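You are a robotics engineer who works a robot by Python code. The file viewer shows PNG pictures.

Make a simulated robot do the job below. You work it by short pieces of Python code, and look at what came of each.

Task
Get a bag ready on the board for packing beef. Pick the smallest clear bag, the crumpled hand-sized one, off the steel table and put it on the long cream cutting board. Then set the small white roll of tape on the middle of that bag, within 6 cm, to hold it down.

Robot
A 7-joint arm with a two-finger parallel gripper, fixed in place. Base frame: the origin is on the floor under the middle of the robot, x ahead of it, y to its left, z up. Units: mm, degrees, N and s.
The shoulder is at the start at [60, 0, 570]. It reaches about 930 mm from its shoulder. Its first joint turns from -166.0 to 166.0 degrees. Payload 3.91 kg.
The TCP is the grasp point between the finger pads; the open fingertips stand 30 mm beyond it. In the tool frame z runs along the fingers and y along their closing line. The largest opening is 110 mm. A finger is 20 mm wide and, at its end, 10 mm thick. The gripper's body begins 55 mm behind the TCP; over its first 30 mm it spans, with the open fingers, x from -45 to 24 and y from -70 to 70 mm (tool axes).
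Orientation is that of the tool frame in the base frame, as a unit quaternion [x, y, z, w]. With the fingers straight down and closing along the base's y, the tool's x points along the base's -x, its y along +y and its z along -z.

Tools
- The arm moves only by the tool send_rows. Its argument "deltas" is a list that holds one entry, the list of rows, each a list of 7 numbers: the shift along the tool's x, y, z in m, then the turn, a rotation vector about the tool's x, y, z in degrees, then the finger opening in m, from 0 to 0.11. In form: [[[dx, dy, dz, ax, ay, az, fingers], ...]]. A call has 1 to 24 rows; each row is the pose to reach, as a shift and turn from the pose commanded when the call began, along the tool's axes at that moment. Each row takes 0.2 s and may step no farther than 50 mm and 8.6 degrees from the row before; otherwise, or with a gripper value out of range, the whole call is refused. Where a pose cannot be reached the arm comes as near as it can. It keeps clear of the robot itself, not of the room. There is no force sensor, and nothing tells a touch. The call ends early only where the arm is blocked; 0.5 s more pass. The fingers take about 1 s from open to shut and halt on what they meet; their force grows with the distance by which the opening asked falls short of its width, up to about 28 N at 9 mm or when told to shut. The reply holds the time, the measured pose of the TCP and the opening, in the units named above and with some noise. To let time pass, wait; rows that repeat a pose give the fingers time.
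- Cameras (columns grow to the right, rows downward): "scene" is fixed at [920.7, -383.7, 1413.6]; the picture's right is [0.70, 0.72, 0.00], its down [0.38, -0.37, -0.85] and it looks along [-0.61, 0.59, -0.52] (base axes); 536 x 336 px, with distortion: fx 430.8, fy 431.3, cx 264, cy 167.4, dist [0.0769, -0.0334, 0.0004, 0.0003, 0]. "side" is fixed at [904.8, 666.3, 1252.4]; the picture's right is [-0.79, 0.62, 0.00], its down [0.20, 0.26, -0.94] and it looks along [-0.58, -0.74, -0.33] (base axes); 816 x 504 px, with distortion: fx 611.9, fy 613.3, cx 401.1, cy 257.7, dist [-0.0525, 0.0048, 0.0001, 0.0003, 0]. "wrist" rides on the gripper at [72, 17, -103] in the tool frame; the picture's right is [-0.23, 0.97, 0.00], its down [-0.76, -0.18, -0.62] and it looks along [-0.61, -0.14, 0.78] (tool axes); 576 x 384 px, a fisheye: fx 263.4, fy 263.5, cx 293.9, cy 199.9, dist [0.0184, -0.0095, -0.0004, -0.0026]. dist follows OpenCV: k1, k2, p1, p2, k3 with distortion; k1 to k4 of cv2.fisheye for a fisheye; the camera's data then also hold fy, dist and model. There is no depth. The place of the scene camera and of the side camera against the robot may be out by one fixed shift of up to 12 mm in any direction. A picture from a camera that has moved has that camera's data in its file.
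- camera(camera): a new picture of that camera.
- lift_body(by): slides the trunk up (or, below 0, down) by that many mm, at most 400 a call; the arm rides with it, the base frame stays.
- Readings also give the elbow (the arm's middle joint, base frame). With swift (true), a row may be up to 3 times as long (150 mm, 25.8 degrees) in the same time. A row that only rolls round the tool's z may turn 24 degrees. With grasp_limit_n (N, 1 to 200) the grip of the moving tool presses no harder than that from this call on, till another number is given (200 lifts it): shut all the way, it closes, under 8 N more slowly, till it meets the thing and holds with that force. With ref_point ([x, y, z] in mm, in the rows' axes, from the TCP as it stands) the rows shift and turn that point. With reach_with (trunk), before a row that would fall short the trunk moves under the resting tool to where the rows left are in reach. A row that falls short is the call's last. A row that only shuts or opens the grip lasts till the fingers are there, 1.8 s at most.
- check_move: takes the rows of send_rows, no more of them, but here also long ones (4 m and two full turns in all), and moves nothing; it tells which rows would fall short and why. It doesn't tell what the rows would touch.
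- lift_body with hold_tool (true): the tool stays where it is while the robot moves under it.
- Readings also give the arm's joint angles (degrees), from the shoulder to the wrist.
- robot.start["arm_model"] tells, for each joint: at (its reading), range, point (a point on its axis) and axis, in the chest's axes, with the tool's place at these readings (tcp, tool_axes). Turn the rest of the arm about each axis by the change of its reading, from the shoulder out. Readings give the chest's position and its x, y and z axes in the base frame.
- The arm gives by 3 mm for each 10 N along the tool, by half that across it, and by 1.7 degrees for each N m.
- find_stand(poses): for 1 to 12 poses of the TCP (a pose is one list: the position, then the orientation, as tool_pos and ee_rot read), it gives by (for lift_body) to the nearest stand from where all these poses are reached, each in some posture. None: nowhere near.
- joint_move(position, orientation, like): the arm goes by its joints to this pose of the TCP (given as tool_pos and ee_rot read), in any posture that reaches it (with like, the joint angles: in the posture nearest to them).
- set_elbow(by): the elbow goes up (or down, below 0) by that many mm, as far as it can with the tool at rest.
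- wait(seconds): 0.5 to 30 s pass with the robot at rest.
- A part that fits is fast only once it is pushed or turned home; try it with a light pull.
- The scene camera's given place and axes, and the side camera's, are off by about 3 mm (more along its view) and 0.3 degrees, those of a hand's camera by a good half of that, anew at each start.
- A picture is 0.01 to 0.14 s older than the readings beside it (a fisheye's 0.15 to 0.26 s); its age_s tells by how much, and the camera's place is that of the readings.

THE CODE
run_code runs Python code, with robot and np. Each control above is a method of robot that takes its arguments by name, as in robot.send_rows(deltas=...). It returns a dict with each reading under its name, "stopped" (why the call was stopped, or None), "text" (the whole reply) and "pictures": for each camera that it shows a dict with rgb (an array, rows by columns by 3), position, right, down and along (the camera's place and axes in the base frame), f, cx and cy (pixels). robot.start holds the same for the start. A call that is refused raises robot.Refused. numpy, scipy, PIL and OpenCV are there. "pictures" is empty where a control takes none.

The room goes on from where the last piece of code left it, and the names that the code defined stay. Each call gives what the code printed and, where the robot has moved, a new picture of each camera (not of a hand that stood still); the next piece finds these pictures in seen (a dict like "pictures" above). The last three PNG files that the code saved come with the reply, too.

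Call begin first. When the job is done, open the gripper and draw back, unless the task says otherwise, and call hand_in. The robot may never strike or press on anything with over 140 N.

Request:
begin()

```text
The code runs in /workdir/runs/start0.
time: 0.0
tool_pos: [284.8, -161.0, 831.5]
ee_rot: [0.0, 1.0, 0.0, 0.0]
opening: 110.0
joint angles: [32.4, -14.5, -2.4, 95.0, -0.6, 99.5, -34.8]
elbow: [12.1, 27.0, 943.3]
trunk travel left (down, up): [-125.0, 65.0]
chest position: [-0.7, 0.3, 569.4]
chest axes: [[1.0, 0.0, -0.0002], [0.0, 1.0, -0.0007], [0.0002, 0.0007, 1.0]]
at 0 s; pictures: scene, wrist, side
```

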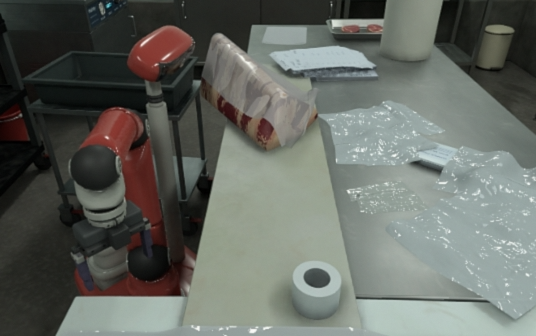

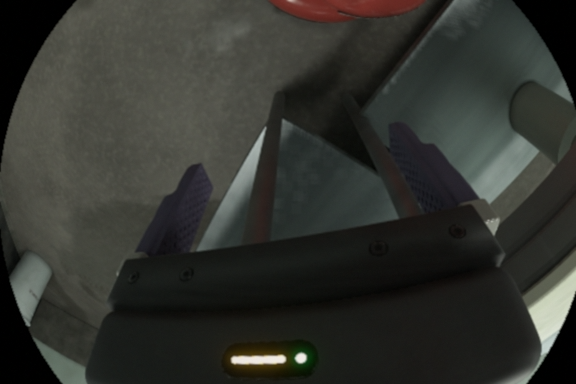

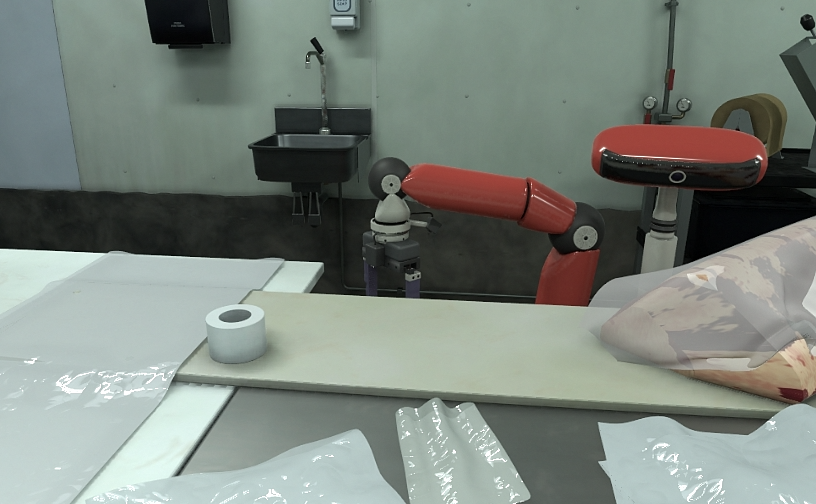

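```python
import json, cv2
from PIL import Image
s=robot.start
for k,v in s.items():
    if k!='pictures': print(k, v)
for n,p in s['pictures'].items():
    print(n,{k:v for k,v in p.items() if k!='rgb'})
def up(img,name,box=None,sc=3):
    im=Image.fromarray(img)
    if box: im=im.crop(box)
    im=im.resize((int(im.width*sc),int(im.height*sc)),Image.LANCZOS); im.save(name)
up(s['pictures']['scene']['rgb'],'scene.png',None,3)
up(s['pictures']['side']['rgb'],'side.png',None,2)
```

```text
stopped None
text time: 0.0
tool_pos: [284.8, -161.0, 831.5]
ee_rot: [0.0, 1.0, 0.0, 0.0]
opening: 110.0
joint angles: [32.4, -14.5, -2.4, 95.0, -0.6, 99.5, -34.8]
elbow: [12.1, 27.0, 943.3]
trunk travel left (down, up): [-125.0, 65.0]
chest position: [-0.7, 0.3, 569.4]
chest axes: [[1.0, 0.0, -0.0002], [0.0, 1.0, -0.0007], [0.0002, 0.0007, 1.0]]
time 0.0
tool_pos [284.8, -161.0, 831.5]
ee_rot [0.0, 1.0, 0.0, 0.0]
opening 110.0
joint angles [32.4, -14.5, -2.4, 95.0, -0.6, 99.5, -34.8]
elbow [12.1, 27.0, 943.3]
trunk travel left (down, up) [-125.0, 65.0]
chest position [-0.7, 0.3, 569.4]
chest axes [[1.0, 0.0, -0.0002], [0.0, 1.0, -0.0007], [0.0002, 0.0007, 1.0]]
arm_model {'at': [32.43, -14.5, -2.39, 95.0, -0.61, 99.5, -34.85], 'range': [[-164.0, 164.0], [-84.0, 118.0], [-147.0, 147.0], [2.0, 147.0], [-164.0, 164.0], [-115.0, 115.0], [-172.0, 172.0]], 'point': [[59.9, -0.3, -167.3], [59.9, -0.4, 0.2], [36.1, 14.6, 109.0], [10.9, 28.6, 372.2], [95.0, -30.5, 427.9], [285.3, -163.0, 466.6], [285.3, -162.9, 396.6]], 'axis': [[0.0002, 0.0007, -1.0], [0.5362, 0.8441, 0.0007], [-0.2115, 0.1336, 0.9682], [0.5698, 0.8217, 0.0111], [0.8095, -0.5636, 0.1646], [0.5713, 0.8207, 0.0007], [0.0001, 0.0008, -1.0]], 'slides': [False, False, False, False, False, False, False], 'tcp': [285.3, -162.8, 261.6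], 'tool_axes': [[-1.0, -0.0001, -0.0001], [-0.0001, 1.0, 0.0008], [0.0001, 0.0008, -1.0]]}
scene {'position': array([ 920.7, -383.7, 1413.6]), 'right': array([0.696 , 0.7181, 0.    ]), 'down': array([ 0.3769, -0.3653, -0.8512]), 'along': array([-0.6112,  0.5924, -0.5249]), 'f': 430.8, 'cx': 264.0, 'cy': 167.4, 'fy': 431.3, 'dist': array([ 0.0769, -0.0334,  0.0004,  0.0003,  0.    ]), 'model': 'radial', 'age_s': 0.111}
wrist {'position': array([ 212.8, -145.5,  933.9]), 'right': array([ 0.2262,  0.9741, -0.001 ]), 'down': array([ 0.7621, -0.1763,  0.623 ]), 'along': array([ 0.6067, -0.1416, -0.7821]), 'f': 263.4, 'cx': 293.9, 'cy': 199.9, 'fy': 263.5, 'dist': array([ 0.0184, -0.0095, -0.0004, -0.0026]), 'model': 'fisheye', 'age_s': 0.202}
side {'position': array([ 904.8,  666.3, 1252.4]), 'right': array([-0.7857,  0.6185,  0.    ]), 'down': array([ 0.2039,  0.259 , -0.9441]), 'along': array([-0.584 , -0.7418, -0.3297]), 'f': 611.9, 'cx': 401.1, 'cy': 257.7, 'fy': 613.3, 'dist': array([-0.0525,  0.0048,  0.0001,  0.0003,  0.    ]), 'model': 'radial', 'age_s': 0.079}
at 0 s; pictures: scene.png, side.png
```

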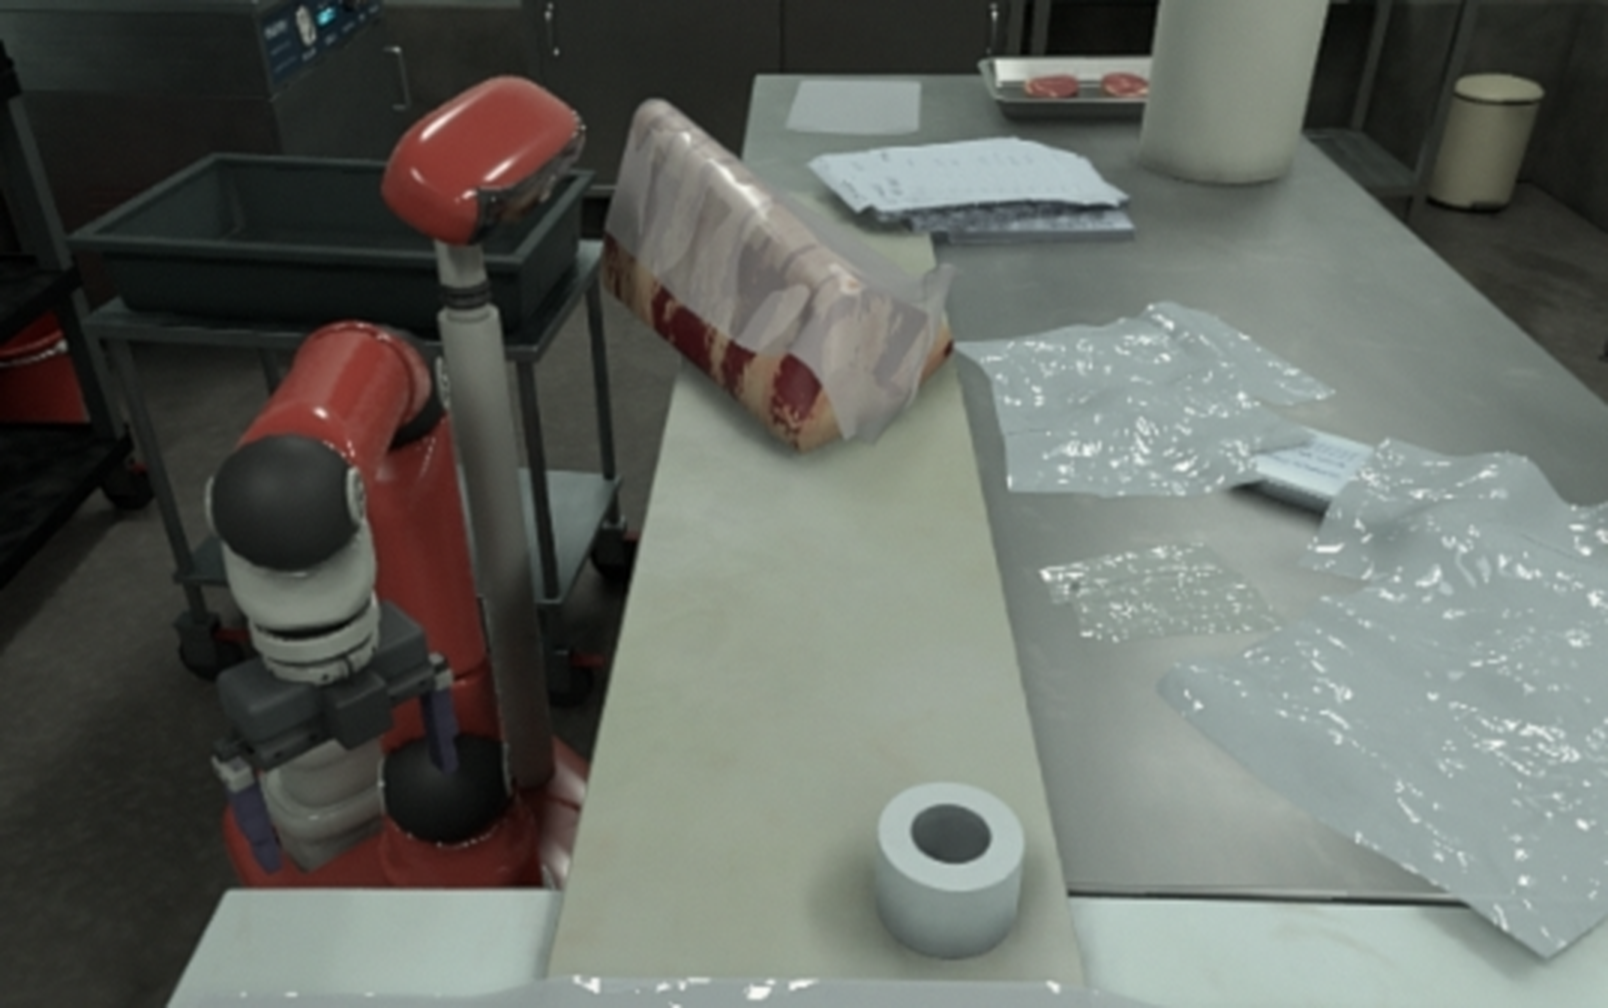

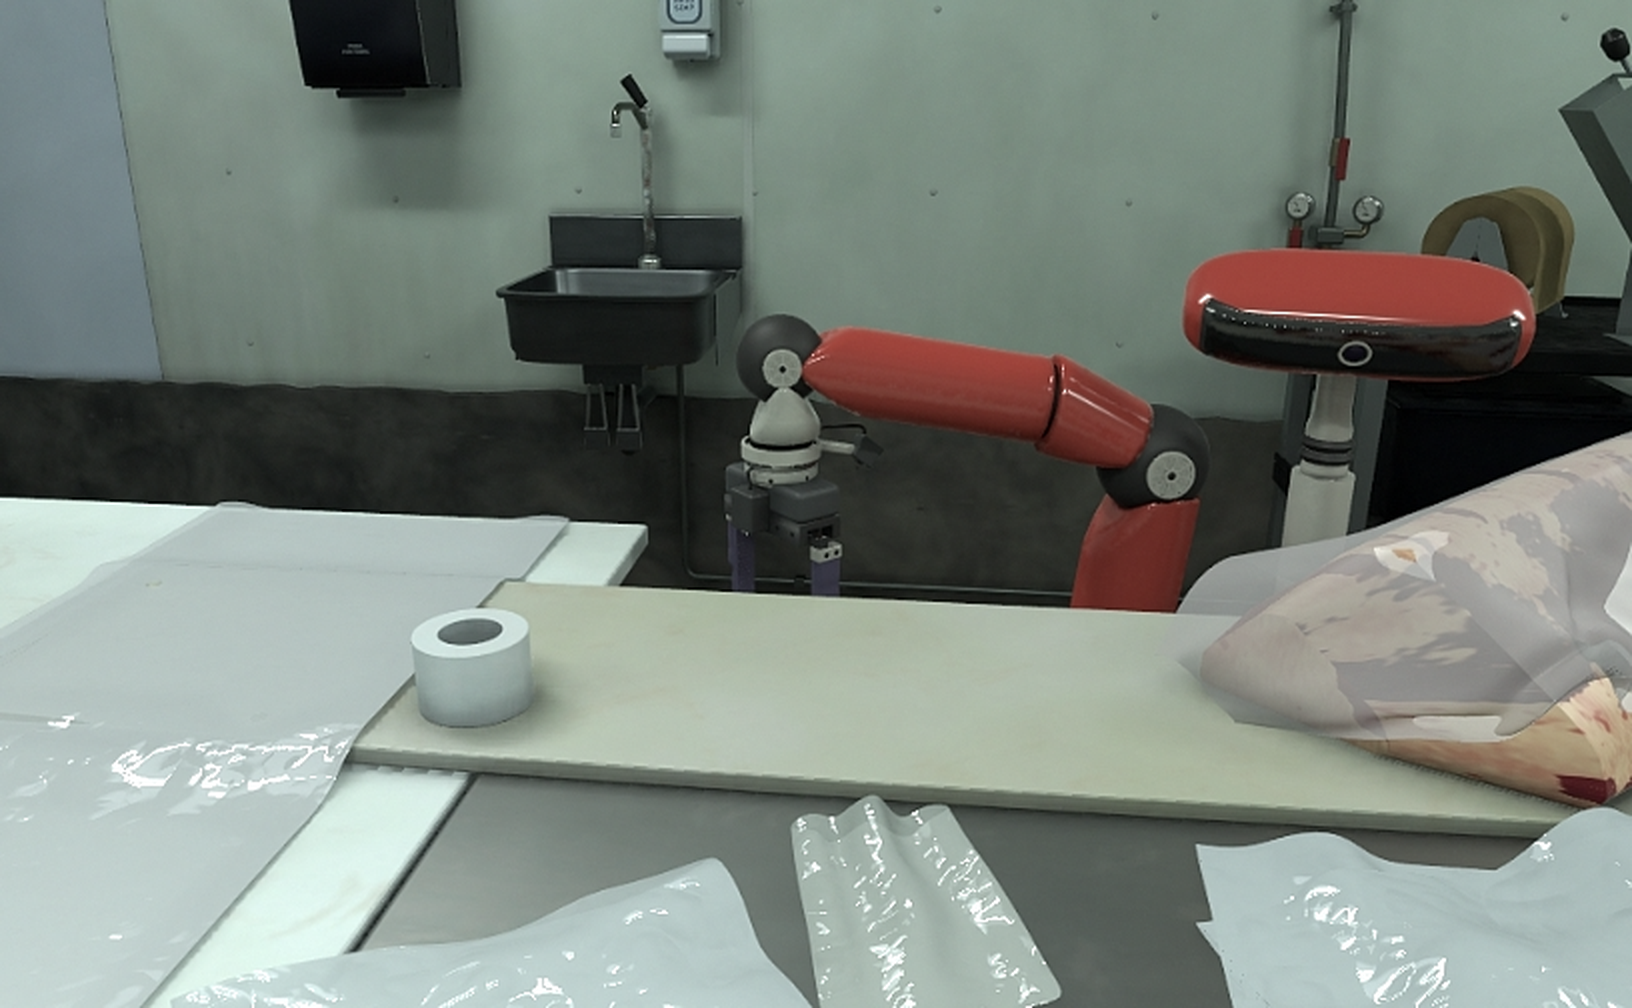

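```python
from scipy.spatial.transform import Rotation as Rot
def KD(p):
    return np.array([[p['f'],0,p['cx']],[0,p.get('fy',p['f']),p['cy']],[0,0,1.]]), np.array(p['dist'],float)
def ray(p,uv):
    K,D=KD(p); pt=np.array(uv,float).reshape(1,1,2)
    if p['model']=='fisheye': n=cv2.fisheye.undistortPoints(pt,K,D.reshape(4,1))[0,0]
    else: n=cv2.undistortPoints(pt,K,D)[0,0]
    d=n[0]*np.array(p['right'])+n[1]*np.array(p['down'])+np.array(p['along'])
    return np.array(p['position'],float), d/np.linalg.norm(d)
def proj(p,X):
    K,D=KD(p); X=np.array(X,float).reshape(-1,3)-p['position']
    C=np.stack([X@p['right'],X@p['down'],X@p['along']],1)
    if p['model']=='fisheye': uv=cv2.fisheye.projectPoints(C.reshape(-1,1,3),np.zeros(3),np.zeros(3),K,D.reshape(4,1))[0]
    else: uv=cv2.projectPoints(C,np.zeros(3),np.zeros(3),K,D)[0]
    return uv.reshape(-1,2)
def tri(*obs):
    A=np.zeros((3,3));b=np.zeros(3);rs=[]
    for p,uv in obs:
        o,d=ray(p,uv);M=np.eye(3)-np.outer(d,d);A+=M;b+=M@o;rs.append((o,M))
    X=np.linalg.solve(A,b)
    return X.round(1),[round(float(np.linalg.norm(M@(X-o))),1) for o,M in rs]
def onz(p,uv,z):
    o,d=ray(p,uv);return (o+d*(z-o[2])/d[2]).round(1)
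S0=s['pictures']['scene'];D0=s['pictures']['side']
def c3(x,y): return ((x+.5)/3-.5,(y+.5)/3-.5)
def c2(x,y): return ((x+.5)/2-.5,(y+.5)/2-.5)
print('roll top',tri((S0,c3(950,833)),(D0,c2(470,631))))
print('white table corner',tri((S0,c3(228,890)),(D0,c2(645,525))))
print('bag corner',tri((S0,c3(1042,570)),(D0,c2(947,806))))
print('bag corner',tri((S0,c3(1084,640)),(D0,c2(793,825))))
print('bag corner',tri((S0,c3(1208,543)),(D0,c2(1059,995))))
print('big bag corner',tri((S0,c3(1160,685)),(D0,c2(718,859))))
print('bag2 corner',tri((S0,c3(1008,490)),(D0,c2(1198,845))))
up(S0['rgb'],'a.png',(330,160,450,235),10)
up(D0['rgb'],'b.png',(370,380,560,504),6)
up(D0['rgb'],'c.png',(170,280,330,400),6)
```

```text
roll top (array([640.7,  -4.2, 935.2]), [1.0, 1.0])
white table corner (array([ 361.2, -259.9,  871.8]), [0.2, 0.2])
bag corner (array([497.6, 271.6, 891.3]), [1.8, 1.8])
bag corner (array([565.6, 228.1, 887.2]), [0.8, 0.8])
bag corner (array([554.3, 399. , 882.6]), [1.7, 1.7])
big bag corner (array([618.7, 229.5, 885.5]), [4.0, 4.0])
bag2 corner (array([399. , 363.2, 874.8]), [0.3, 0.3])
at 0 s; pictures: a.png, b.png, c.png
```

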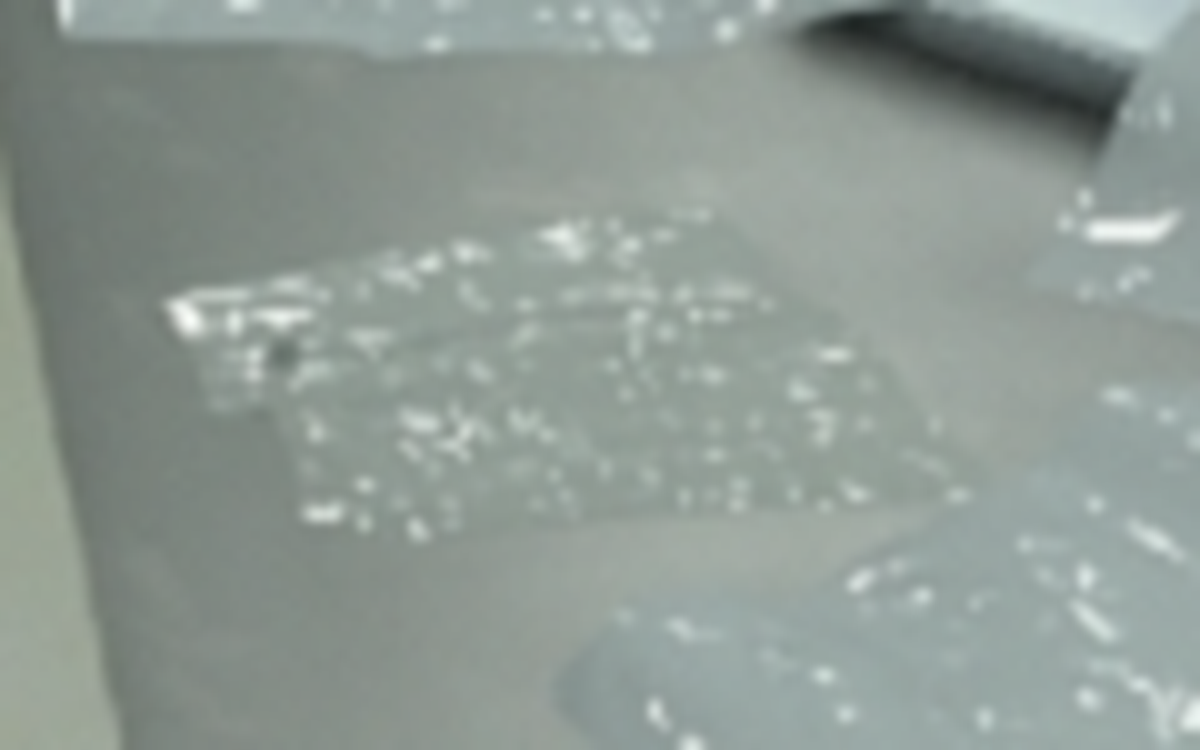

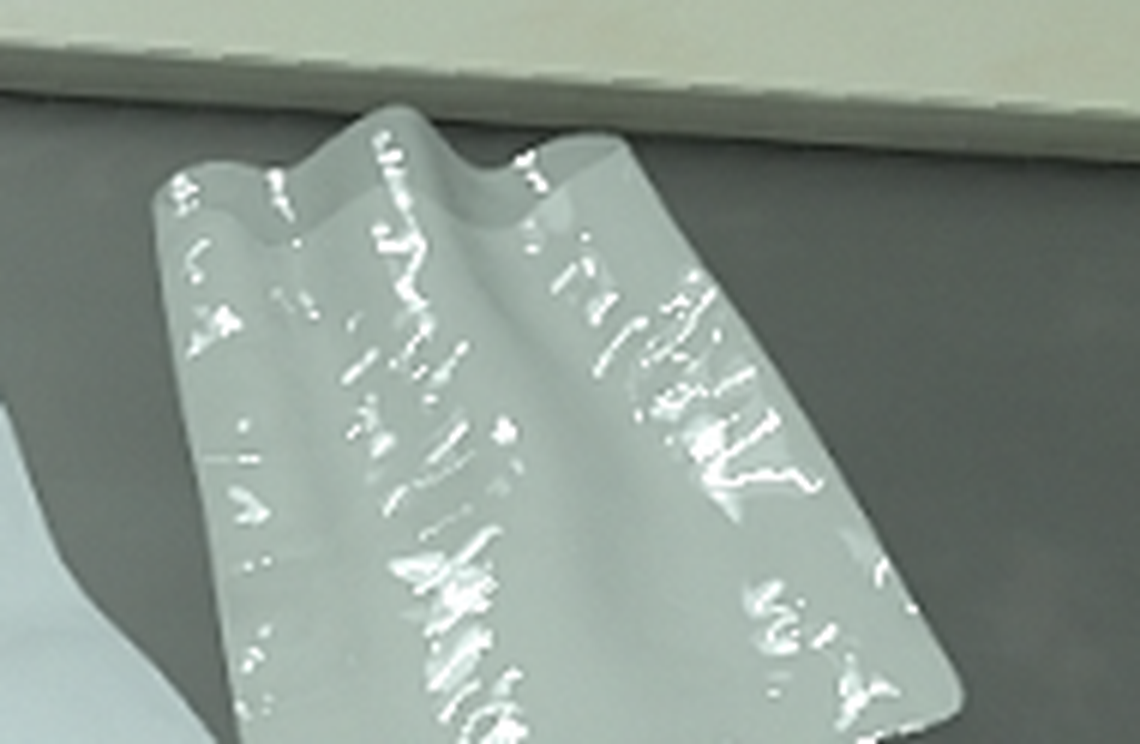

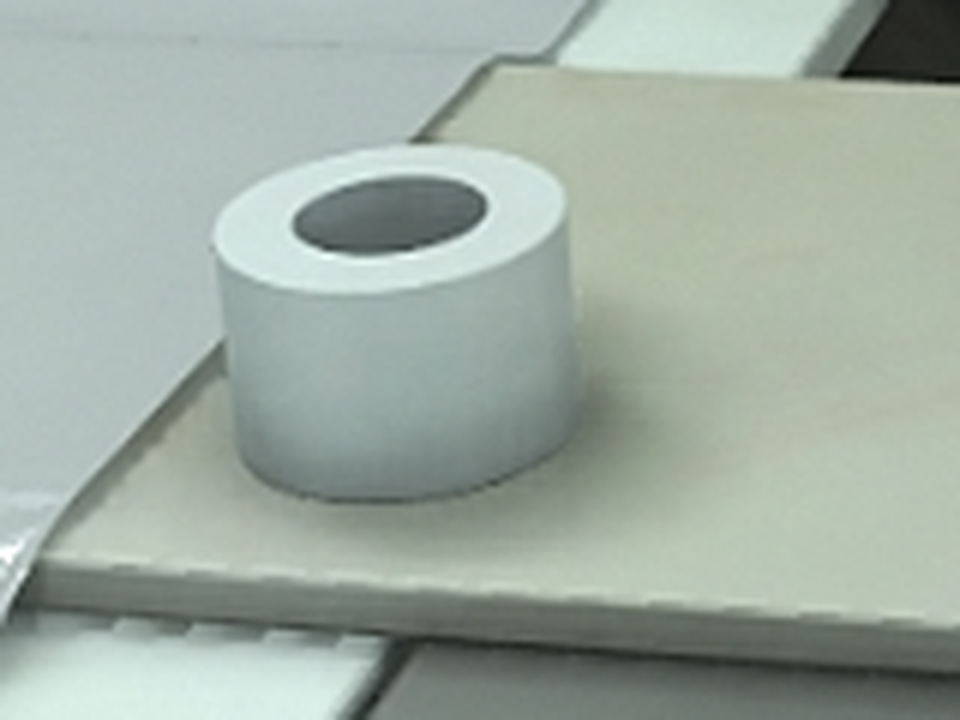

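```python
def ortho(p,z,x0,x1,y0,y1,sc=1.0,grid=100,name=None):
    # image: up=+x, left=+y
    H=int((x1-x0)*sc);W=int((y1-y0)*sc)
    r,c=np.mgrid[0:H,0:W]
    X=np.stack([x1-r/sc,y1-c/sc,np.full(r.shape,z,float)],-1).reshape(-1,3)
    uv=proj(p,X).reshape(H,W,2).astype(np.float32)
    dep=((X-p['position'])@p['along']).reshape(H,W)
    uv[dep<=0]=-10
    im=cv2.remap(p['rgb'],uv[...,0],uv[...,1],cv2.INTER_CUBIC)
    im=np.ascontiguousarray(im)
    if grid:
        for x in range(int(np.ceil(x0/grid)*grid),int(x1),grid):
            rr=int((x1-x)*sc); 
            cv2.putText(im,str(x),(2,rr+4),0,0.45,(255,255,0),1)
            for y in range(int(np.ceil(y0/grid)*grid),int(y1),grid):
                cc=int((y1-y)*sc); cv2.drawMarker(im,(cc,rr),(255,0,0),cv2.MARKER_CROSS,7,1)
        for y in range(int(np.ceil(y0/grid)*grid),int(y1),grid):
            cv2.putText(im,str(y),(int((y1-y)*sc)-14,14),0,0.45,(255,255,0),1)
    if name: Image.fromarray(im).save(name)
    return im
ortho(S0,882,0,950,-350,650,1.1,name='a.png');ortho(D0,882,0,950,-350,650,1.1,name='b.png');
```

```text
at 0 s; pictures: a.png, b.png
```

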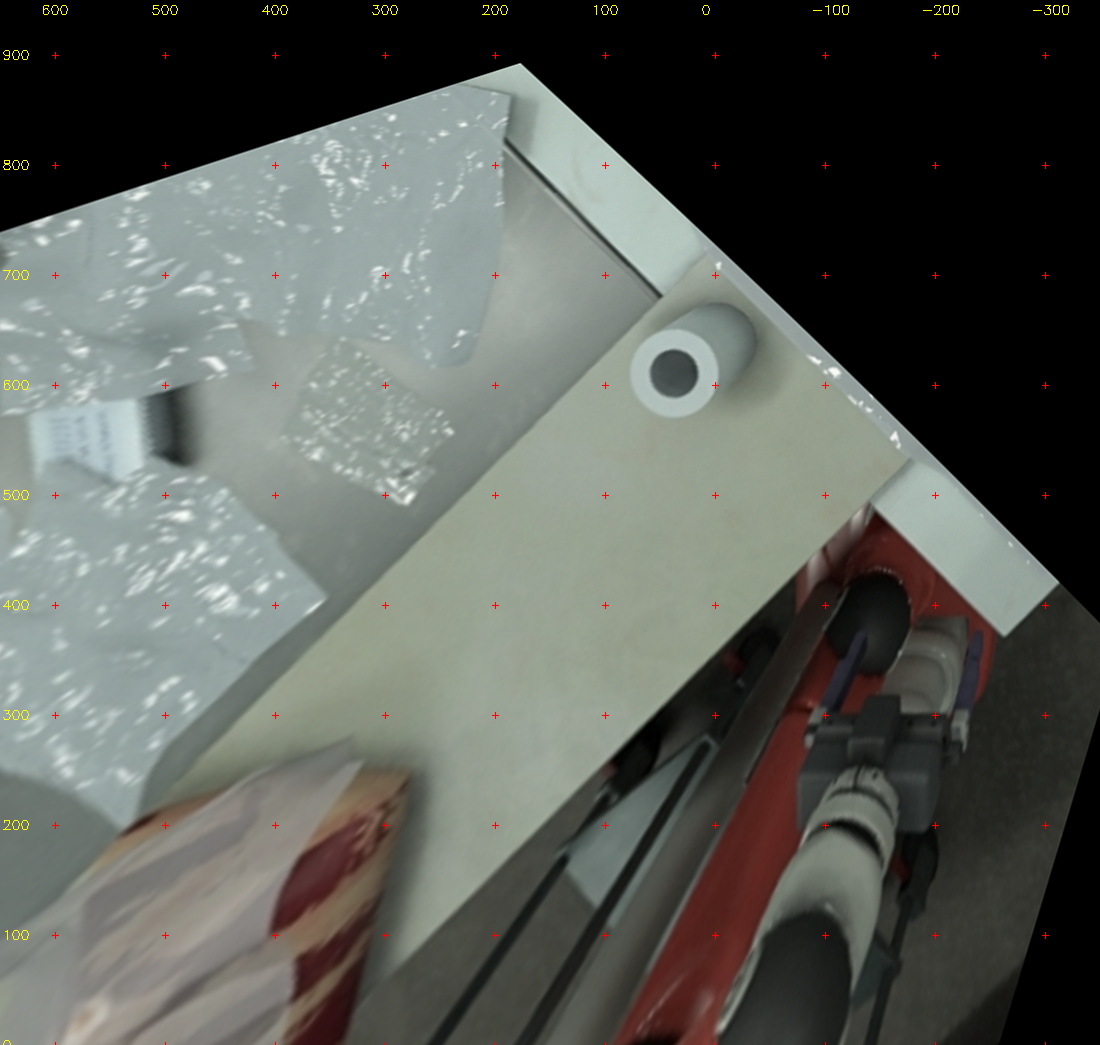

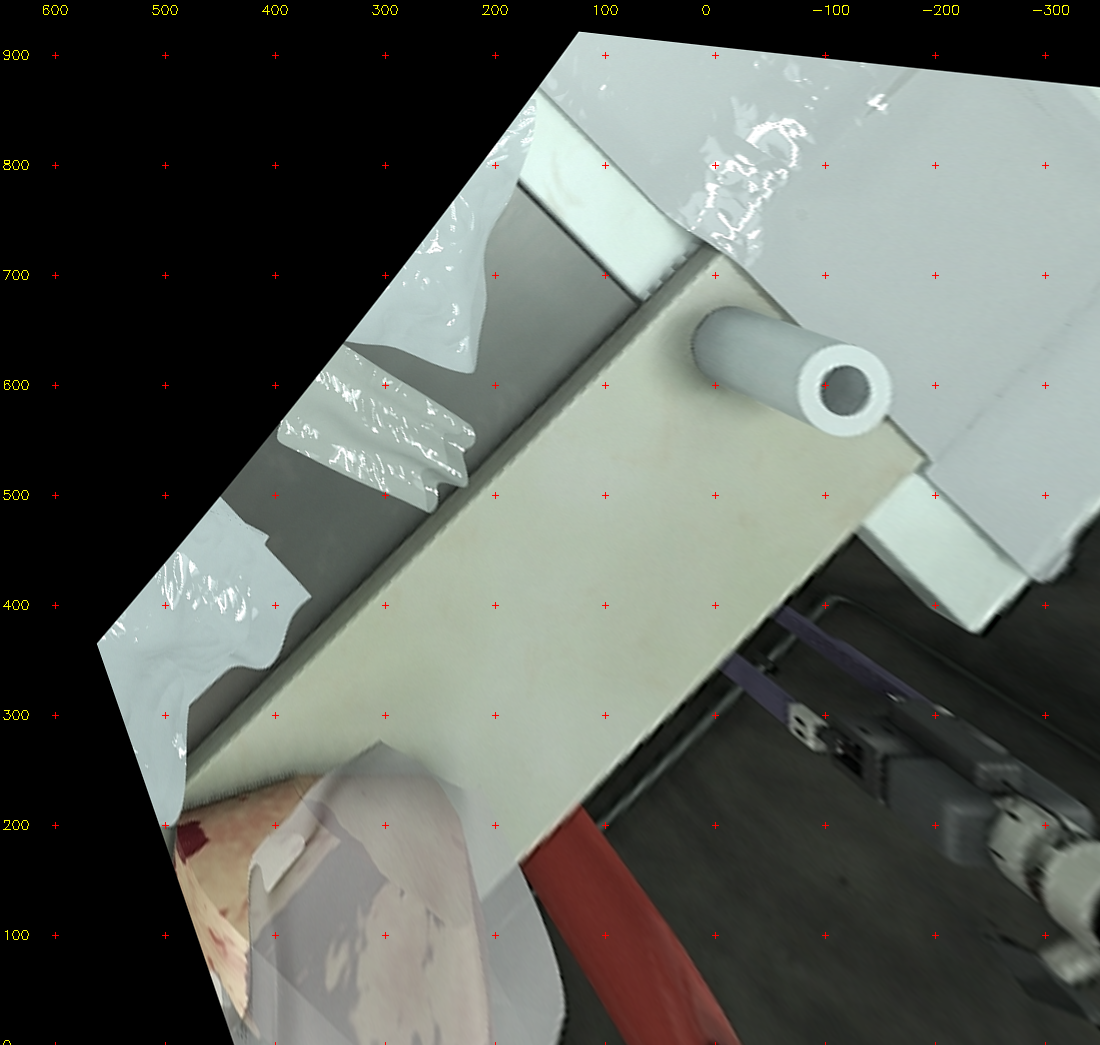

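```python
AM=s['arm_model']; q0=np.array(AM['at']); AP=np.array(AM['point']); AX=np.array(AM['axis']); AX/=np.linalg.norm(AX,axis=1)[:,None]
RNG=np.array(AM['range']); 
def fk(q,chest=(-0.7,0.3,569.4)):
    R=np.eye(3);t=np.zeros(3);pts=[]
    for i in range(7):
        pts.append(R@AP[i]+t)
        Ri=Rot.from_rotvec(AX[i]*np.radians(q[i]-q0[i])).as_matrix()
        t=t+R@(AP[i]-Ri@AP[i]);R=R@Ri
    c=np.array(chest)
    return R@np.array(AM['tcp'])+t+c, R@np.array(AM['tool_axes']).T, np.array(pts)+c
print(fk(q0))
print(np.linalg.norm(AP[3]-AP[1]),np.linalg.norm(AP[5]-AP[3]))
def Rtool(az,tilt,flip=False):
    # fingers lean toward azimuth az by tilt; flip: camera on far side
    a=np.radians(az);t=np.radians(tilt)
    h=np.array([np.cos(a),np.sin(a),0]);z=h*np.sin(t)+np.array([0,0,-np.cos(t)])
    y=np.array([-np.sin(a),np.cos(a),0])*(-1 if flip else 1)
    return np.stack([np.cross(y,z),y,z],1)
from scipy.optimize import least_squares
def ik(P,R,qi,chest,elbow_w=0.02):
    def f(q):
        p,r,pts=fk(q,chest)
        return np.r_[p-P,Rot.from_matrix(r@R.T).as_rotvec()*300,elbow_w*(pts[3][2]-1050)*0.1,0.001*(q-qi)]
    r=least_squares(f,np.clip(qi,RNG[:,0]+1,RNG[:,1]-1),bounds=(RNG[:,0],RNG[:,1]))
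    return r.x,np.linalg.norm(r.fun[:6])
nb=np.array([0.723,0.691]);tb=np.array([-0.691,0.723])
def dist_table(p):
    dn=max(0,250-p[:2]@nb);dz=max(0,p[2]-888);d1=np.hypot(dn,dz)
    # white table
    d2=np.linalg.norm([max(0,78-p[:2]@nb),max(0,p[:2]@tb+430),max(0,p[2]-875)])
    return min(d1,d2)
def clear(q,chest):
    p,r,pts=fk(q,chest)
    u=min(dist_table(pts[1]+(pts[3]-pts[1])*k) for k in np.linspace(0,1,20))
    f=min(dist_table(pts[3]+(pts[5]-pts[3])*k) for k in np.linspace(0,1,20))
    return round(u),round(f)
ch=(-0.7,0.3,634)
for name,P,az in [('bag',(535,265,895),59),('place',(440,90,910),45),('roll',(641,-4,920),0),('roll',(641,-4,920),-30),('roll',(641,-4,920),30)]:
  for tilt in (0,10,20,30,40):
    for flip in (False,True):
        best=None
        for j7 in ([0] if not flip else [150,-150]):
            q,e=ik(np.array(P,float),Rtool(az,tilt,flip),np.array([-20,15,0,50,0,90,j7]),ch)
            if best is None or e<best[1]-0.01: best=(q,e)
        q,e=best
        print(name,az,tilt,flip,q.round(0),round(e,1),fk(q,ch)[2][3].round(0),clear(q,ch))
```

```text
(array([ 284.6, -162.5,  831. ]), array([[-1.e+00, -1.e-04,  1.e-04],
       [-1.e-04,  1.e+00,  8.e-04],
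       [-1.e-04,  8.e-04, -1.e+00]]), array([[ 5.920e+01,  0.000e+00,  4.021e+02],
       [ 5.920e+01, -1.000e-01,  5.696e+02],
       [ 3.540e+01,  1.490e+01,  6.784e+02],
       [ 1.020e+01,  2.890e+01,  9.416e+02],
       [ 9.430e+01, -3.020e+01,  9.973e+02],
       [ 2.846e+02, -1.627e+02,  1.036e+03],
       [ 2.846e+02, -1.626e+02,  9.660e+02]]))
376.3322999690566 347.731620650179
bag 59 0 False [-29.  35.  -0.  30.  -0. 115. -30.] 1.1 [275. 120. 918.] (0, 30)
bag 59 0 True [-29.  35.  -0.  30.  -0. 115. 150.] 1.1 [275. 120. 918.] (0, 30)
bag 59 10 False [-26.  26.   3.  46.   4.  99. -30.] 0.0 [236.  87. 955.] (52, 70)
bag 59 10 True [-26.  26.   1.  46.   5.  99. 150.] 0.0 [235.  88. 955.] (51, 70)
bag 59 20 False [-22.  19.   4.  59.   9.  85. -32.] 0.0 [202.  61. 977.] (91, 104)
bag 59 20 True [-23.  19.   2.  59.  10.  85. 147.] 0.0 [201.  63. 977.] (91, 104)
bag 59 30 False [-19.  13.   5.  70.  16.  73. -37.] 0.0 [173.  42. 991.] (123, 123)
bag 59 30 True [-20.  13.   3.  70.  17.  73. 143.] 0.0 [172.  44. 991.] (122, 123)
bag 59 40 False [-16.   8.   5.  79.  26.  62. -44.] 0.0 [146.  29. 999.] (146, 130)
bag 59 40 True [-18.   8.   3.  79.  26.  62. 136.] 0.0 [146.  30. 999.] (146, 130)
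place 45 0 False [-15.   4.  -2.  74.   0. 102. -32.] 0.0 [ 119.   15. 1006.] (169, 165)
place 45 0 True [-16.   4.  -3.  74.   0. 102. 148.] 0.0 [ 119.   15. 1006.] (169, 165)
place 45 10 False [-16.  -1.  -5.  80.   5.  93. -34.] 0.0 [  88.    4. 1009.] (191, 177)
place 45 10 True [-15.  -1.  -5.  80.   5.  93. 146.] 0.0 [  88.    4. 1009.] (191, 177)
place 45 20 False [-16.  -6.  -8.  87.  11.  83. -37.] 0.0 [  58.   -6. 1010.] (207, 184)
place 45 20 True [-15.  -6.  -7.  87.  11.  83. 143.] 0.0 [  58.   -5. 1010.] (207, 184)
place 45 30 False [-16. -11. -10.  94.  17.  74. -41.] 0.0 [  30.  -16. 1009.] (207, 184)
place 45 30 True [-14. -10.  -8.  94.  18.  74. 139.] 0.0 [  30.  -13. 1009.] (207, 183)
place 45 40 False [-15. -15. -11. 100.  25.  65. -47.] 0.0 [   5.  -22. 1006.] (207, 175)
place 45 40 True [-12. -14.  -9. 100.  26.  65. 132.] 0.0 [   5.  -18. 1006.] (207, 175)
roll 0 0 False [  0.  39.  -0.  22.  -0. 115.  -0.] 35.8 [323.  -2. 903.] (24, 24)
roll 0 0 True [ -9.  39. -36.  25.  25. 115. 172.] 37.3 [321.  17. 904.] (17, 17)
roll 0 10 False [ -1.  42. -12.  12.  11. 115.  -2.] 7.1 [339.  -2. 885.] (6, 6)
roll 0 10 True [ -9.  43. -56.  17.  46. 115. 172.] 7.8 [332.  10. 893.] (6, 6)
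roll 0 20 False [-1. 27. -2. 41.  1. 92. -1.] 0.0 [263.   0. 950.] (80, 85)
roll 0 20 True [-14.  29. -33.  41.  19.  93. 172.] 0.0 [268.  31. 946.] (59, 67)
roll 0 30 False [-2. 18. -4. 58.  2. 74. -1.] 0.0 [212.   3. 978.] (118, 124)
roll 0 30 True [-20.  20. -32.  58.  15.  75. 172.] 0.0 [215.  34. 975.] (98, 111)
roll 0 40 False [-5. 12. -7. 71.  3. 58. -2.] 0.0 [172.   5. 993.] (144, 140)
roll 0 40 True [-26.  13. -34.  71.  13.  58. 172.] 0.0 [174.  31. 991.] (128, 134)
roll -30 0 False [  0.  39.  -0.  22.  -0. 115.  30.] 35.8 [323.  -2. 903.] (24, 24)
roll -30 0 True [   0.   39.   -0.   22.   -0.  115. -150.] 35.7 [323.  -2. 903.] (24, 24)
roll -30 10 False [ -3.  42.  -7.  13.   0. 115.  28.] 10.4 [338.   7. 887.] (1, 1)
roll -30 10 True [  -3.   42.   -7.   13.    0.  115. -152.] 10.3 [338.   7. 887.] (1, 1)
roll -30 20 False [-5. 30. -4. 36. -9. 97. 30.] 0.0 [279.  17. 939.] (57, 63)
roll -30 20 True [  -5.   30.   -3.   36.   -9.   97. -150.] 0.0 [279.  15. 939.] (58, 63)
roll -30 30 False [ -9.  22.  -6.  53. -14.  80.  33.] 0.0 [230.  23. 969.] (94, 103)
roll -30 30 True [  -8.   22.   -4.   53.  -15.   80. -146.] 0.0 [230.  21. 969.] (95, 103)
roll -30 40 False [-14.  16.  -9.  65. -22.  67.  39.] 0.0 [194.  27. 985.] (117, 122)
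roll -30 40 True [ -12.   16.   -6.   65.  -23.   67. -141.] 0.0 [194.  24. 985.] (119, 122)
roll 30 0 False [  0.  39.  -0.  22.  -0. 115. -30.] 35.8 [323.  -2. 903.] (24, 24)
roll 30 0 True [  0.  39.  -0.  22.  -0. 115. 150.] 35.7 [323.  -2. 903.] (24, 24)
roll 30 10 False [  3.  42.   7.  13.   0. 115. -28.] 10.5 [337. -12. 887.] (14, 12)
roll 30 10 True [  3.  42.   7.  13.   0. 115. 152.] 10.5 [337. -12. 887.] (14, 12)
roll 30 20 False [  5.  30.   1.  36.  11.  97. -31.] 0.0 [280. -17. 938.] (75, 77)
roll 30 20 True [  4.  30.  -0.  36.  11.  97. 149.] 0.0 [280. -16. 938.] (75, 76)
roll 30 30 False [  6.  22.   0.  53.  17.  81. -35.] 0.0 [231. -19. 968.] (117, 119)
roll 30 30 True [  5.  22.  -2.  53.  18.  81. 144.] 0.0 [232. -18. 968.] (116, 118)
roll 30 40 False [  7.  16.  -1.  65.  26.  68. -42.] 0.0 [196. -19. 984.] (141, 138)
roll 30 40 True [  6.  16.  -3.  65.  27.  68. 138.] 0.0 [196. -17. 984.] (140, 138)
at 0 s; pictures: none, as the robot has not moved
```

```python
from scipy.spatial.transform import Slerp
ST={'r':s}
def pose(r=None):
    r=r or ST['r']
    return np.array(r['tool_pos'],float),Rot.from_quat(r['ee_rot']).as_matrix()
def show(r):
    ST['r']=r
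    q=np.array(r['joint angles'])
    print('t',r['time'],'pos',r['tool_pos'],'rot',r['ee_rot'],'open',r['opening'],'q',r['joint angles'],'elbow',r['elbow'],'chest z',r['chest position'][2],'clear',clear(q,r['chest position']),'stopped',r['stopped'])
GR={'w':0.11}
def mkrows(P0,R0,P1,R1,w,step=30,astep=6,ease=True):
    dP=R0.T@(np.array(P1,float)-P0); rv=Rot.from_matrix(R0.T@R1).as_rotvec(degrees=True)
    n=max(1,int(np.ceil(max(np.linalg.norm(dP)/step,np.linalg.norm(rv)/astep))))
    return [list(dP*k/n/1000)+list(rv*k/n)+[w] for k in range(1,n+1)],n
def move(P1,R1=None,w=None,step=30,astep=6,check=True,**kw):
    if w is None: w=GR['w']
    GR['w']=w
    P0,R0=pose()
    if R1 is None: R1=R0
    P1=np.array(P1,float)
    rows,n=mkrows(P0,R0,P1,R1,w,step,astep)
    segs=int(np.ceil(n/24))
    rv=Rot.from_matrix(R0.T@R1).as_rotvec()
    for i in range(1,segs+1):
        Pi=P0+(P1-P0)*i/segs; Ri=R0@Rot.from_rotvec(rv*i/segs).as_matrix()
        rows,_=mkrows(*pose(),Pi,Ri,w,step*1.03,astep*1.03)
        r=robot.send_rows(deltas=[[[float(x) for x in row] for row in rows]],**kw)
        show(r)
        if r['stopped']: print(r['text']); return r
    return r
def chk(P1,R1):
    rows,n=mkrows(*pose(),P1,R1,GR['w'],60,20)
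    r=robot.check_move(deltas=[[[float(x) for x in row] for row in rows]]); print(r['text'])
print('head',tri((S0,(160,52)),(D0,(680,155))))
r=robot.lift_body(by=65);show(r)
P,R=pose()
move([P[0],P[1],1030])
```

```text
head (array([ -41.2,  183.4, 1087.3]), [1.5, 1.5])
t 1.4 pos [285.7, -161.0, 895.8] rot [0.0, 1.0, -0.001, 0.0] open 110.0 q [32.6, -14.5, -2.3, 94.9, -0.6, 99.6, -34.9] elbow [12.4, 26.0, 1006.4] chest z 635.0 clear (206, 250) stopped None
t 2.4 pos [285.5, -161.9, 988.2] rot [0.0, 1.0, -0.001, 0.0] open 110.0 q [32.0, -8.5, -3.0, 72.8, -0.5, 115.7, -35.2] elbow [45.5, 7.4, 1011.1] chest z 634.9 clear (206, 246) stopped None
at 2 s; pictures: scene, wrist, side
```

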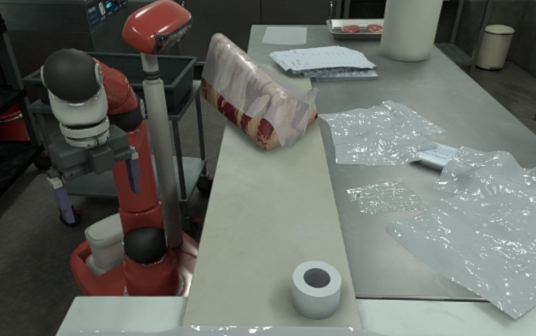

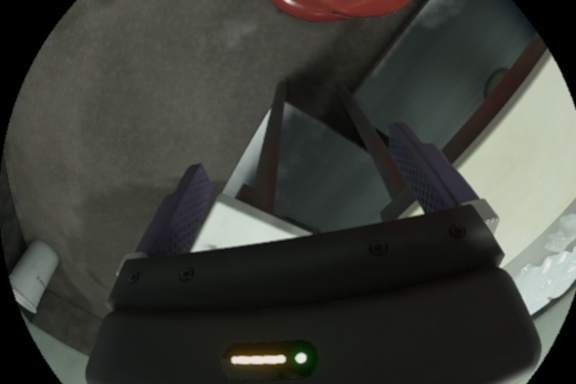

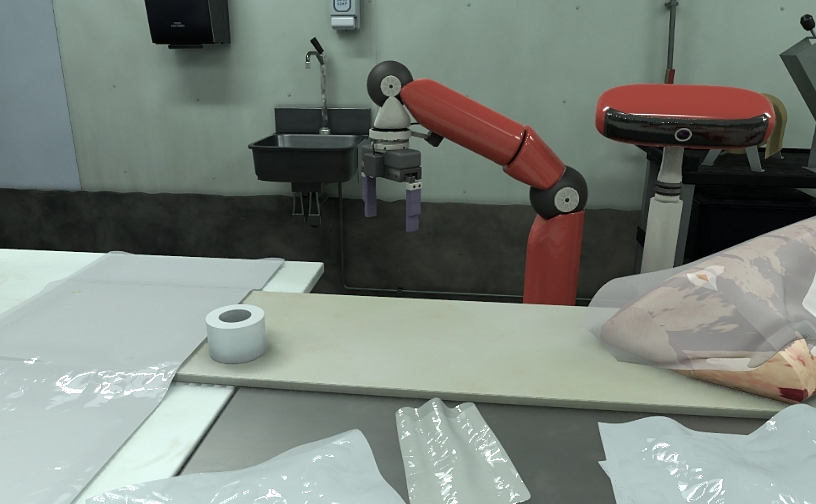

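```python
move([400,-60,1010],Rtool(0,25))
P,R=pose()
R1=R@Rot.from_euler('z',130,degrees=True).as_matrix()
chk(P,R1)
move(P,R1,astep=8)
chk([450,100,1020],Rtool(50,28,True))
```

```text
t 4.6 pos [400.3, -59.9, 1010.8] rot [-0.001, 0.976, 0.001, 0.219] open 110.0 q [29.1, -11.5, 10.9, 75.2, 10.0, 91.8, -15.7] elbow [29.8, 23.4, 1008.9] chest z 636.0 clear (207, 242) stopped None
every row is in reach
t 8.3 pos [400.6, -60.5, 1009.9] rot [0.886, 0.411, 0.196, 0.093] open 110.0 q [48.0, -12.5, 24.0, 74.8, 14.6, 92.9, 110.6] elbow [38.4, 44.4, 1010.3] chest z 635.6 clear (195, 225) stopped None
every row is in reach
at 8 s; pictures: scene, wrist, side
```

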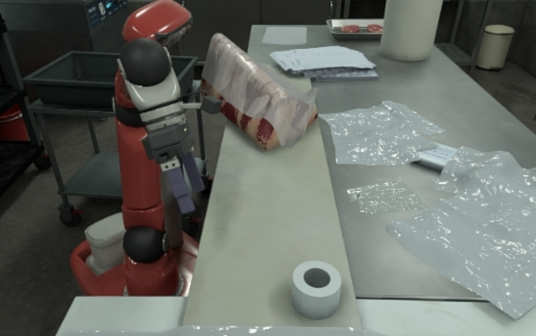

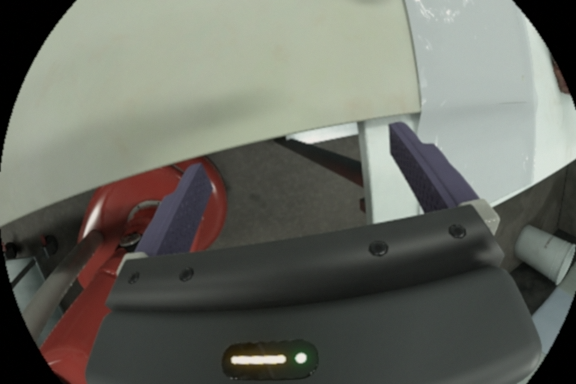

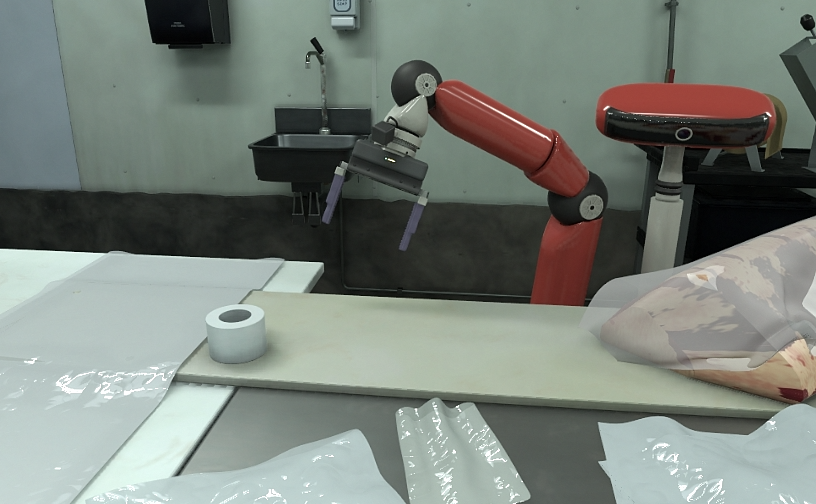

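```python
move([450,100,1020],Rtool(50,28,True))
W1=robot.camera(camera='wrist')['pictures']['wrist']
chk([520,240,990],Rtool(59,30,True))
```

```text
t 10.6 pos [448.1, 100.7, 1021.6] rot [0.878, 0.413, 0.221, -0.102] open 110.0 q [36.1, 0.2, 40.6, 62.3, 19.7, 96.8, 140.1] elbow [100.2, 2.3, 1010.9] chest z 635.6 clear (186, 208) stopped None
every row is in reach
at 11 s; pictures: scene, wrist, side
```

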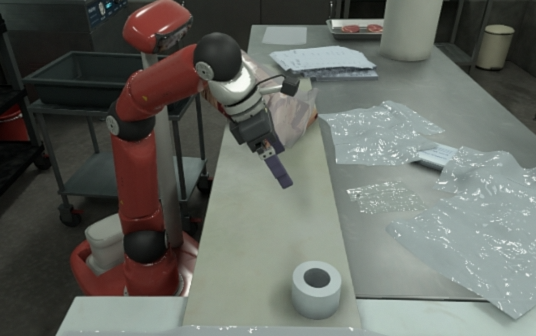

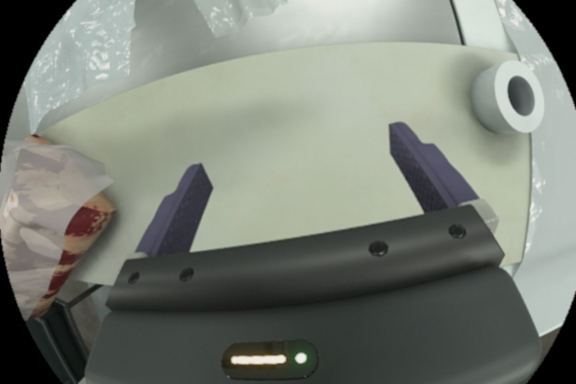

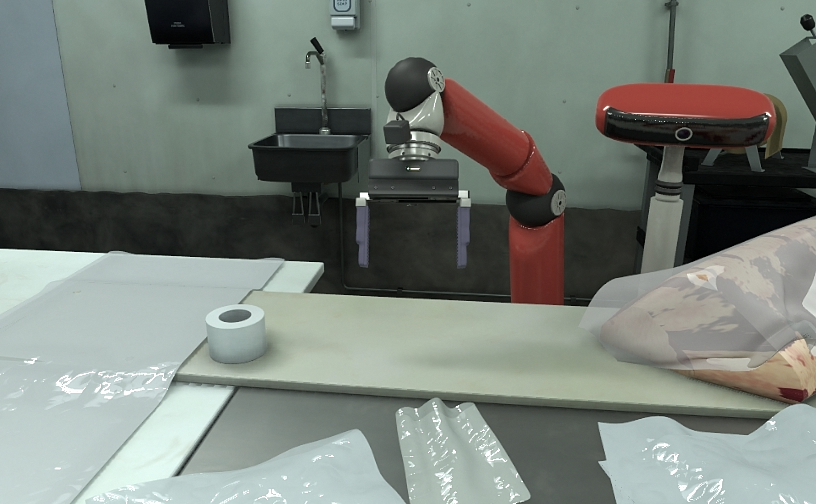

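```python
move([485,170,1000],Rtool(55,30,True),step=15)
W2=robot.camera(camera='wrist')['pictures']['wrist']
move([515,235,975],Rtool(59,30,True),step=15)
robot.wait(seconds=0.5)
W3=robot.camera(camera='wrist')['pictures']['wrist']
up(W3['rgb'],'a.png',None,2.5)
```

```text
t 12.3 pos [486.6, 168.6, 1000.8] rot [0.857, 0.445, 0.23, -0.121] open 110.0 q [25.6, 7.3, 46.4, 60.9, 11.8, 88.9, 146.9] elbow [136.9, -7.0, 1003.0] chest z 634.1 clear (169, 180) stopped None
t 13.8 pos [513.7, 235.5, 975.4] rot [0.843, 0.474, 0.223, -0.126] open 110.0 q [13.7, 16.3, 50.8, 56.7, 0.0, 85.5, 154.2] elbow [195.3, 0.4, 987.6] chest z 636.0 clear (133, 142) stopped None
at 14 s; pictures: scene, wrist, side, a.png
```

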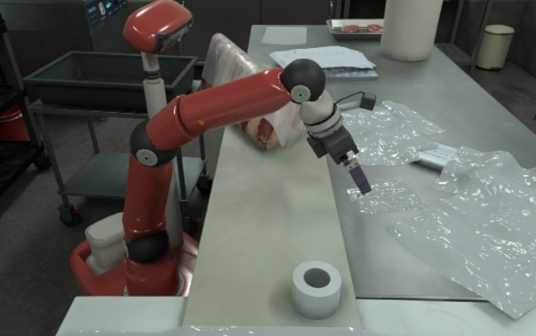

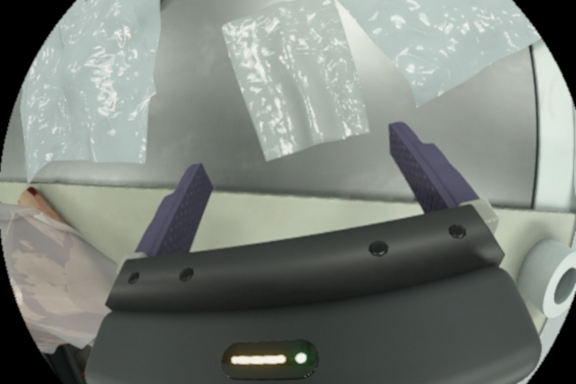

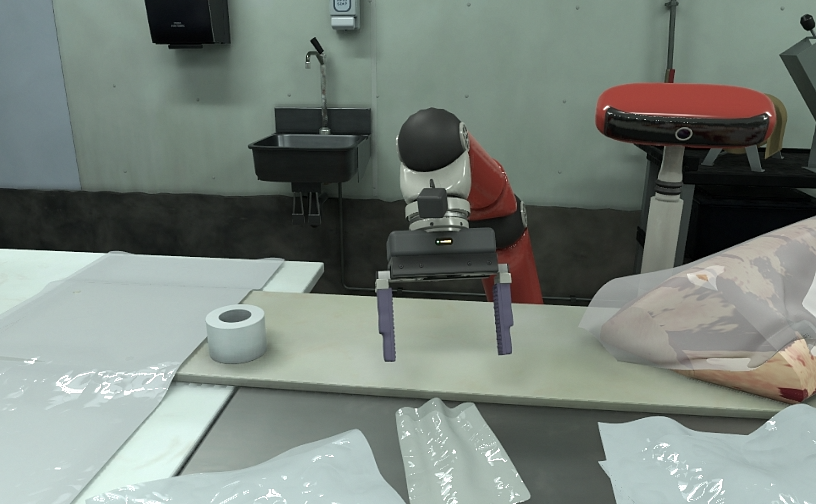

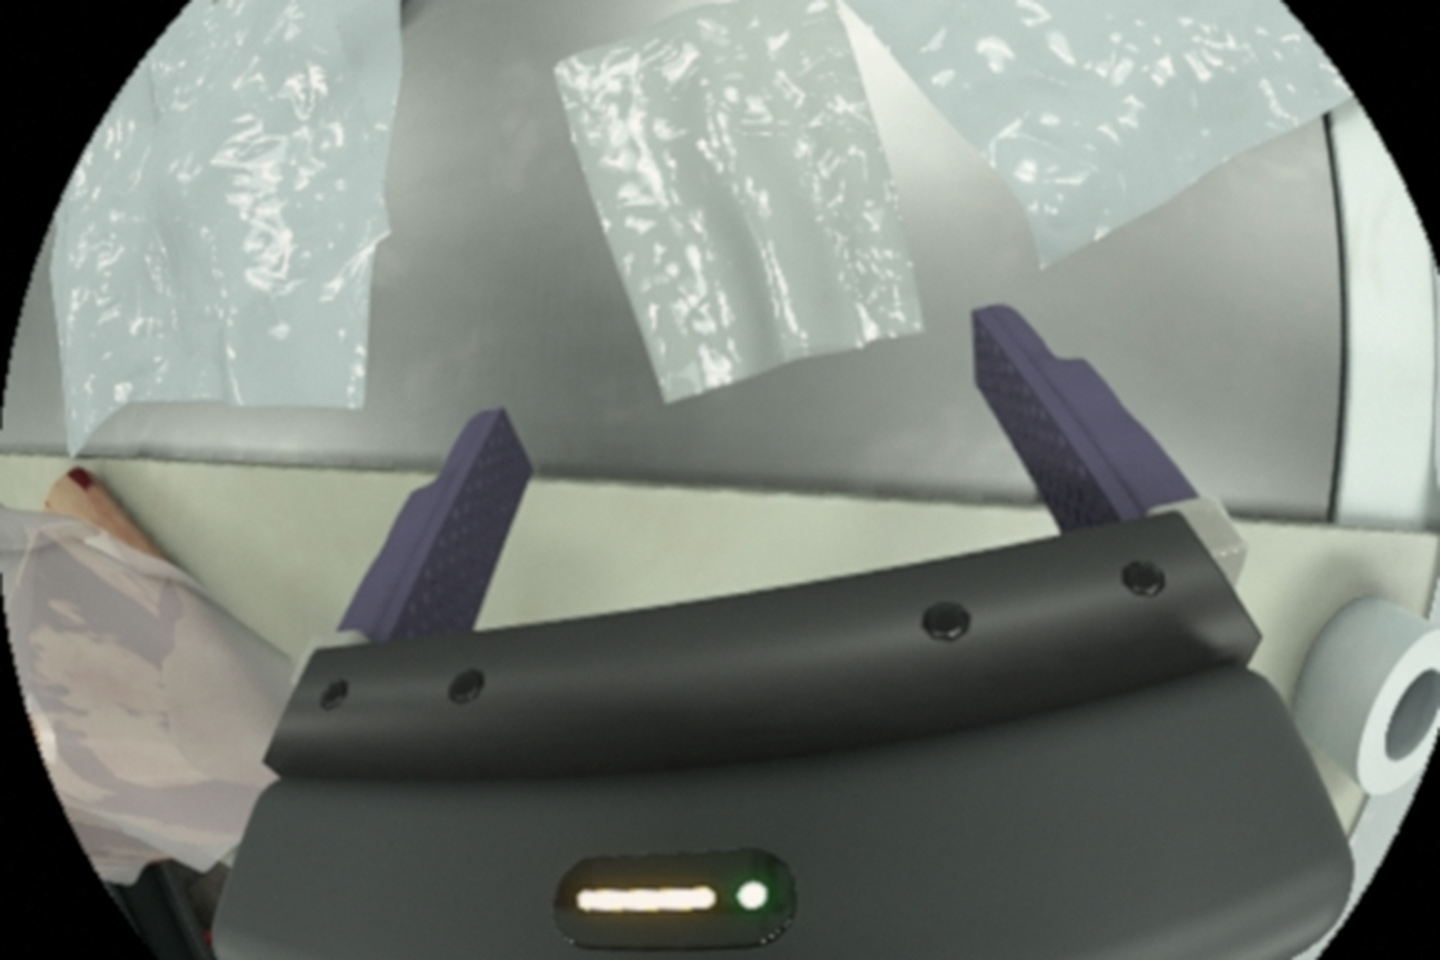

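```python
r=robot.camera(camera='side');D3=r['pictures']['side'];show(r)
S3=robot.camera(camera='scene')['pictures']['scene']
def fingerpts(P,R,w):
    out=[]
    for sg in (1,-1):
        for x in (-10,10):
            for y in (0,10):
                out.append(P+R@np.array([x,sg*(w/2+y),30]))
    return np.array(out)
def mark(p,X,box,sc,name,off=(0,0,0)):
    im=Image.fromarray(p['rgb']).crop(box);im=im.resize((int(im.width*sc),int(im.height*sc)),Image.BICUBIC)
    a=np.array(im)
    if len(X):
      for uv in proj(p,np.array(X)+off):
        cv2.circle(a,(int((uv[0]-box[0]+.5)*sc),int((uv[1]-box[1]+.5)*sc)),3,(255,0,0),-1)
    Image.fromarray(a).save(name)
P,R=pose();F=fingerpts(P,R,110);print(F.round(1))
mark(D3,F,(360,260,540,380),8,'a.png');mark(S3,F,(320,140,400,210),12,'b.png');mark(W3,F,(160,90,460,230),5,'c.png')
```

```text
Traceback (most recent call last):
  File "code9", line 2, in <module>
    r=robot.camera(camera='side');D3=r['pictures']['side'];show(r)
                                                           ~~~~^^^
  File "code5", line 9, in show
    q=np.array(r['joint angles'])
               ~^^^^^^^^^^^^^^^^
KeyError: 'joint angles'
at 14 s; pictures: none, as the robot has not moved
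```

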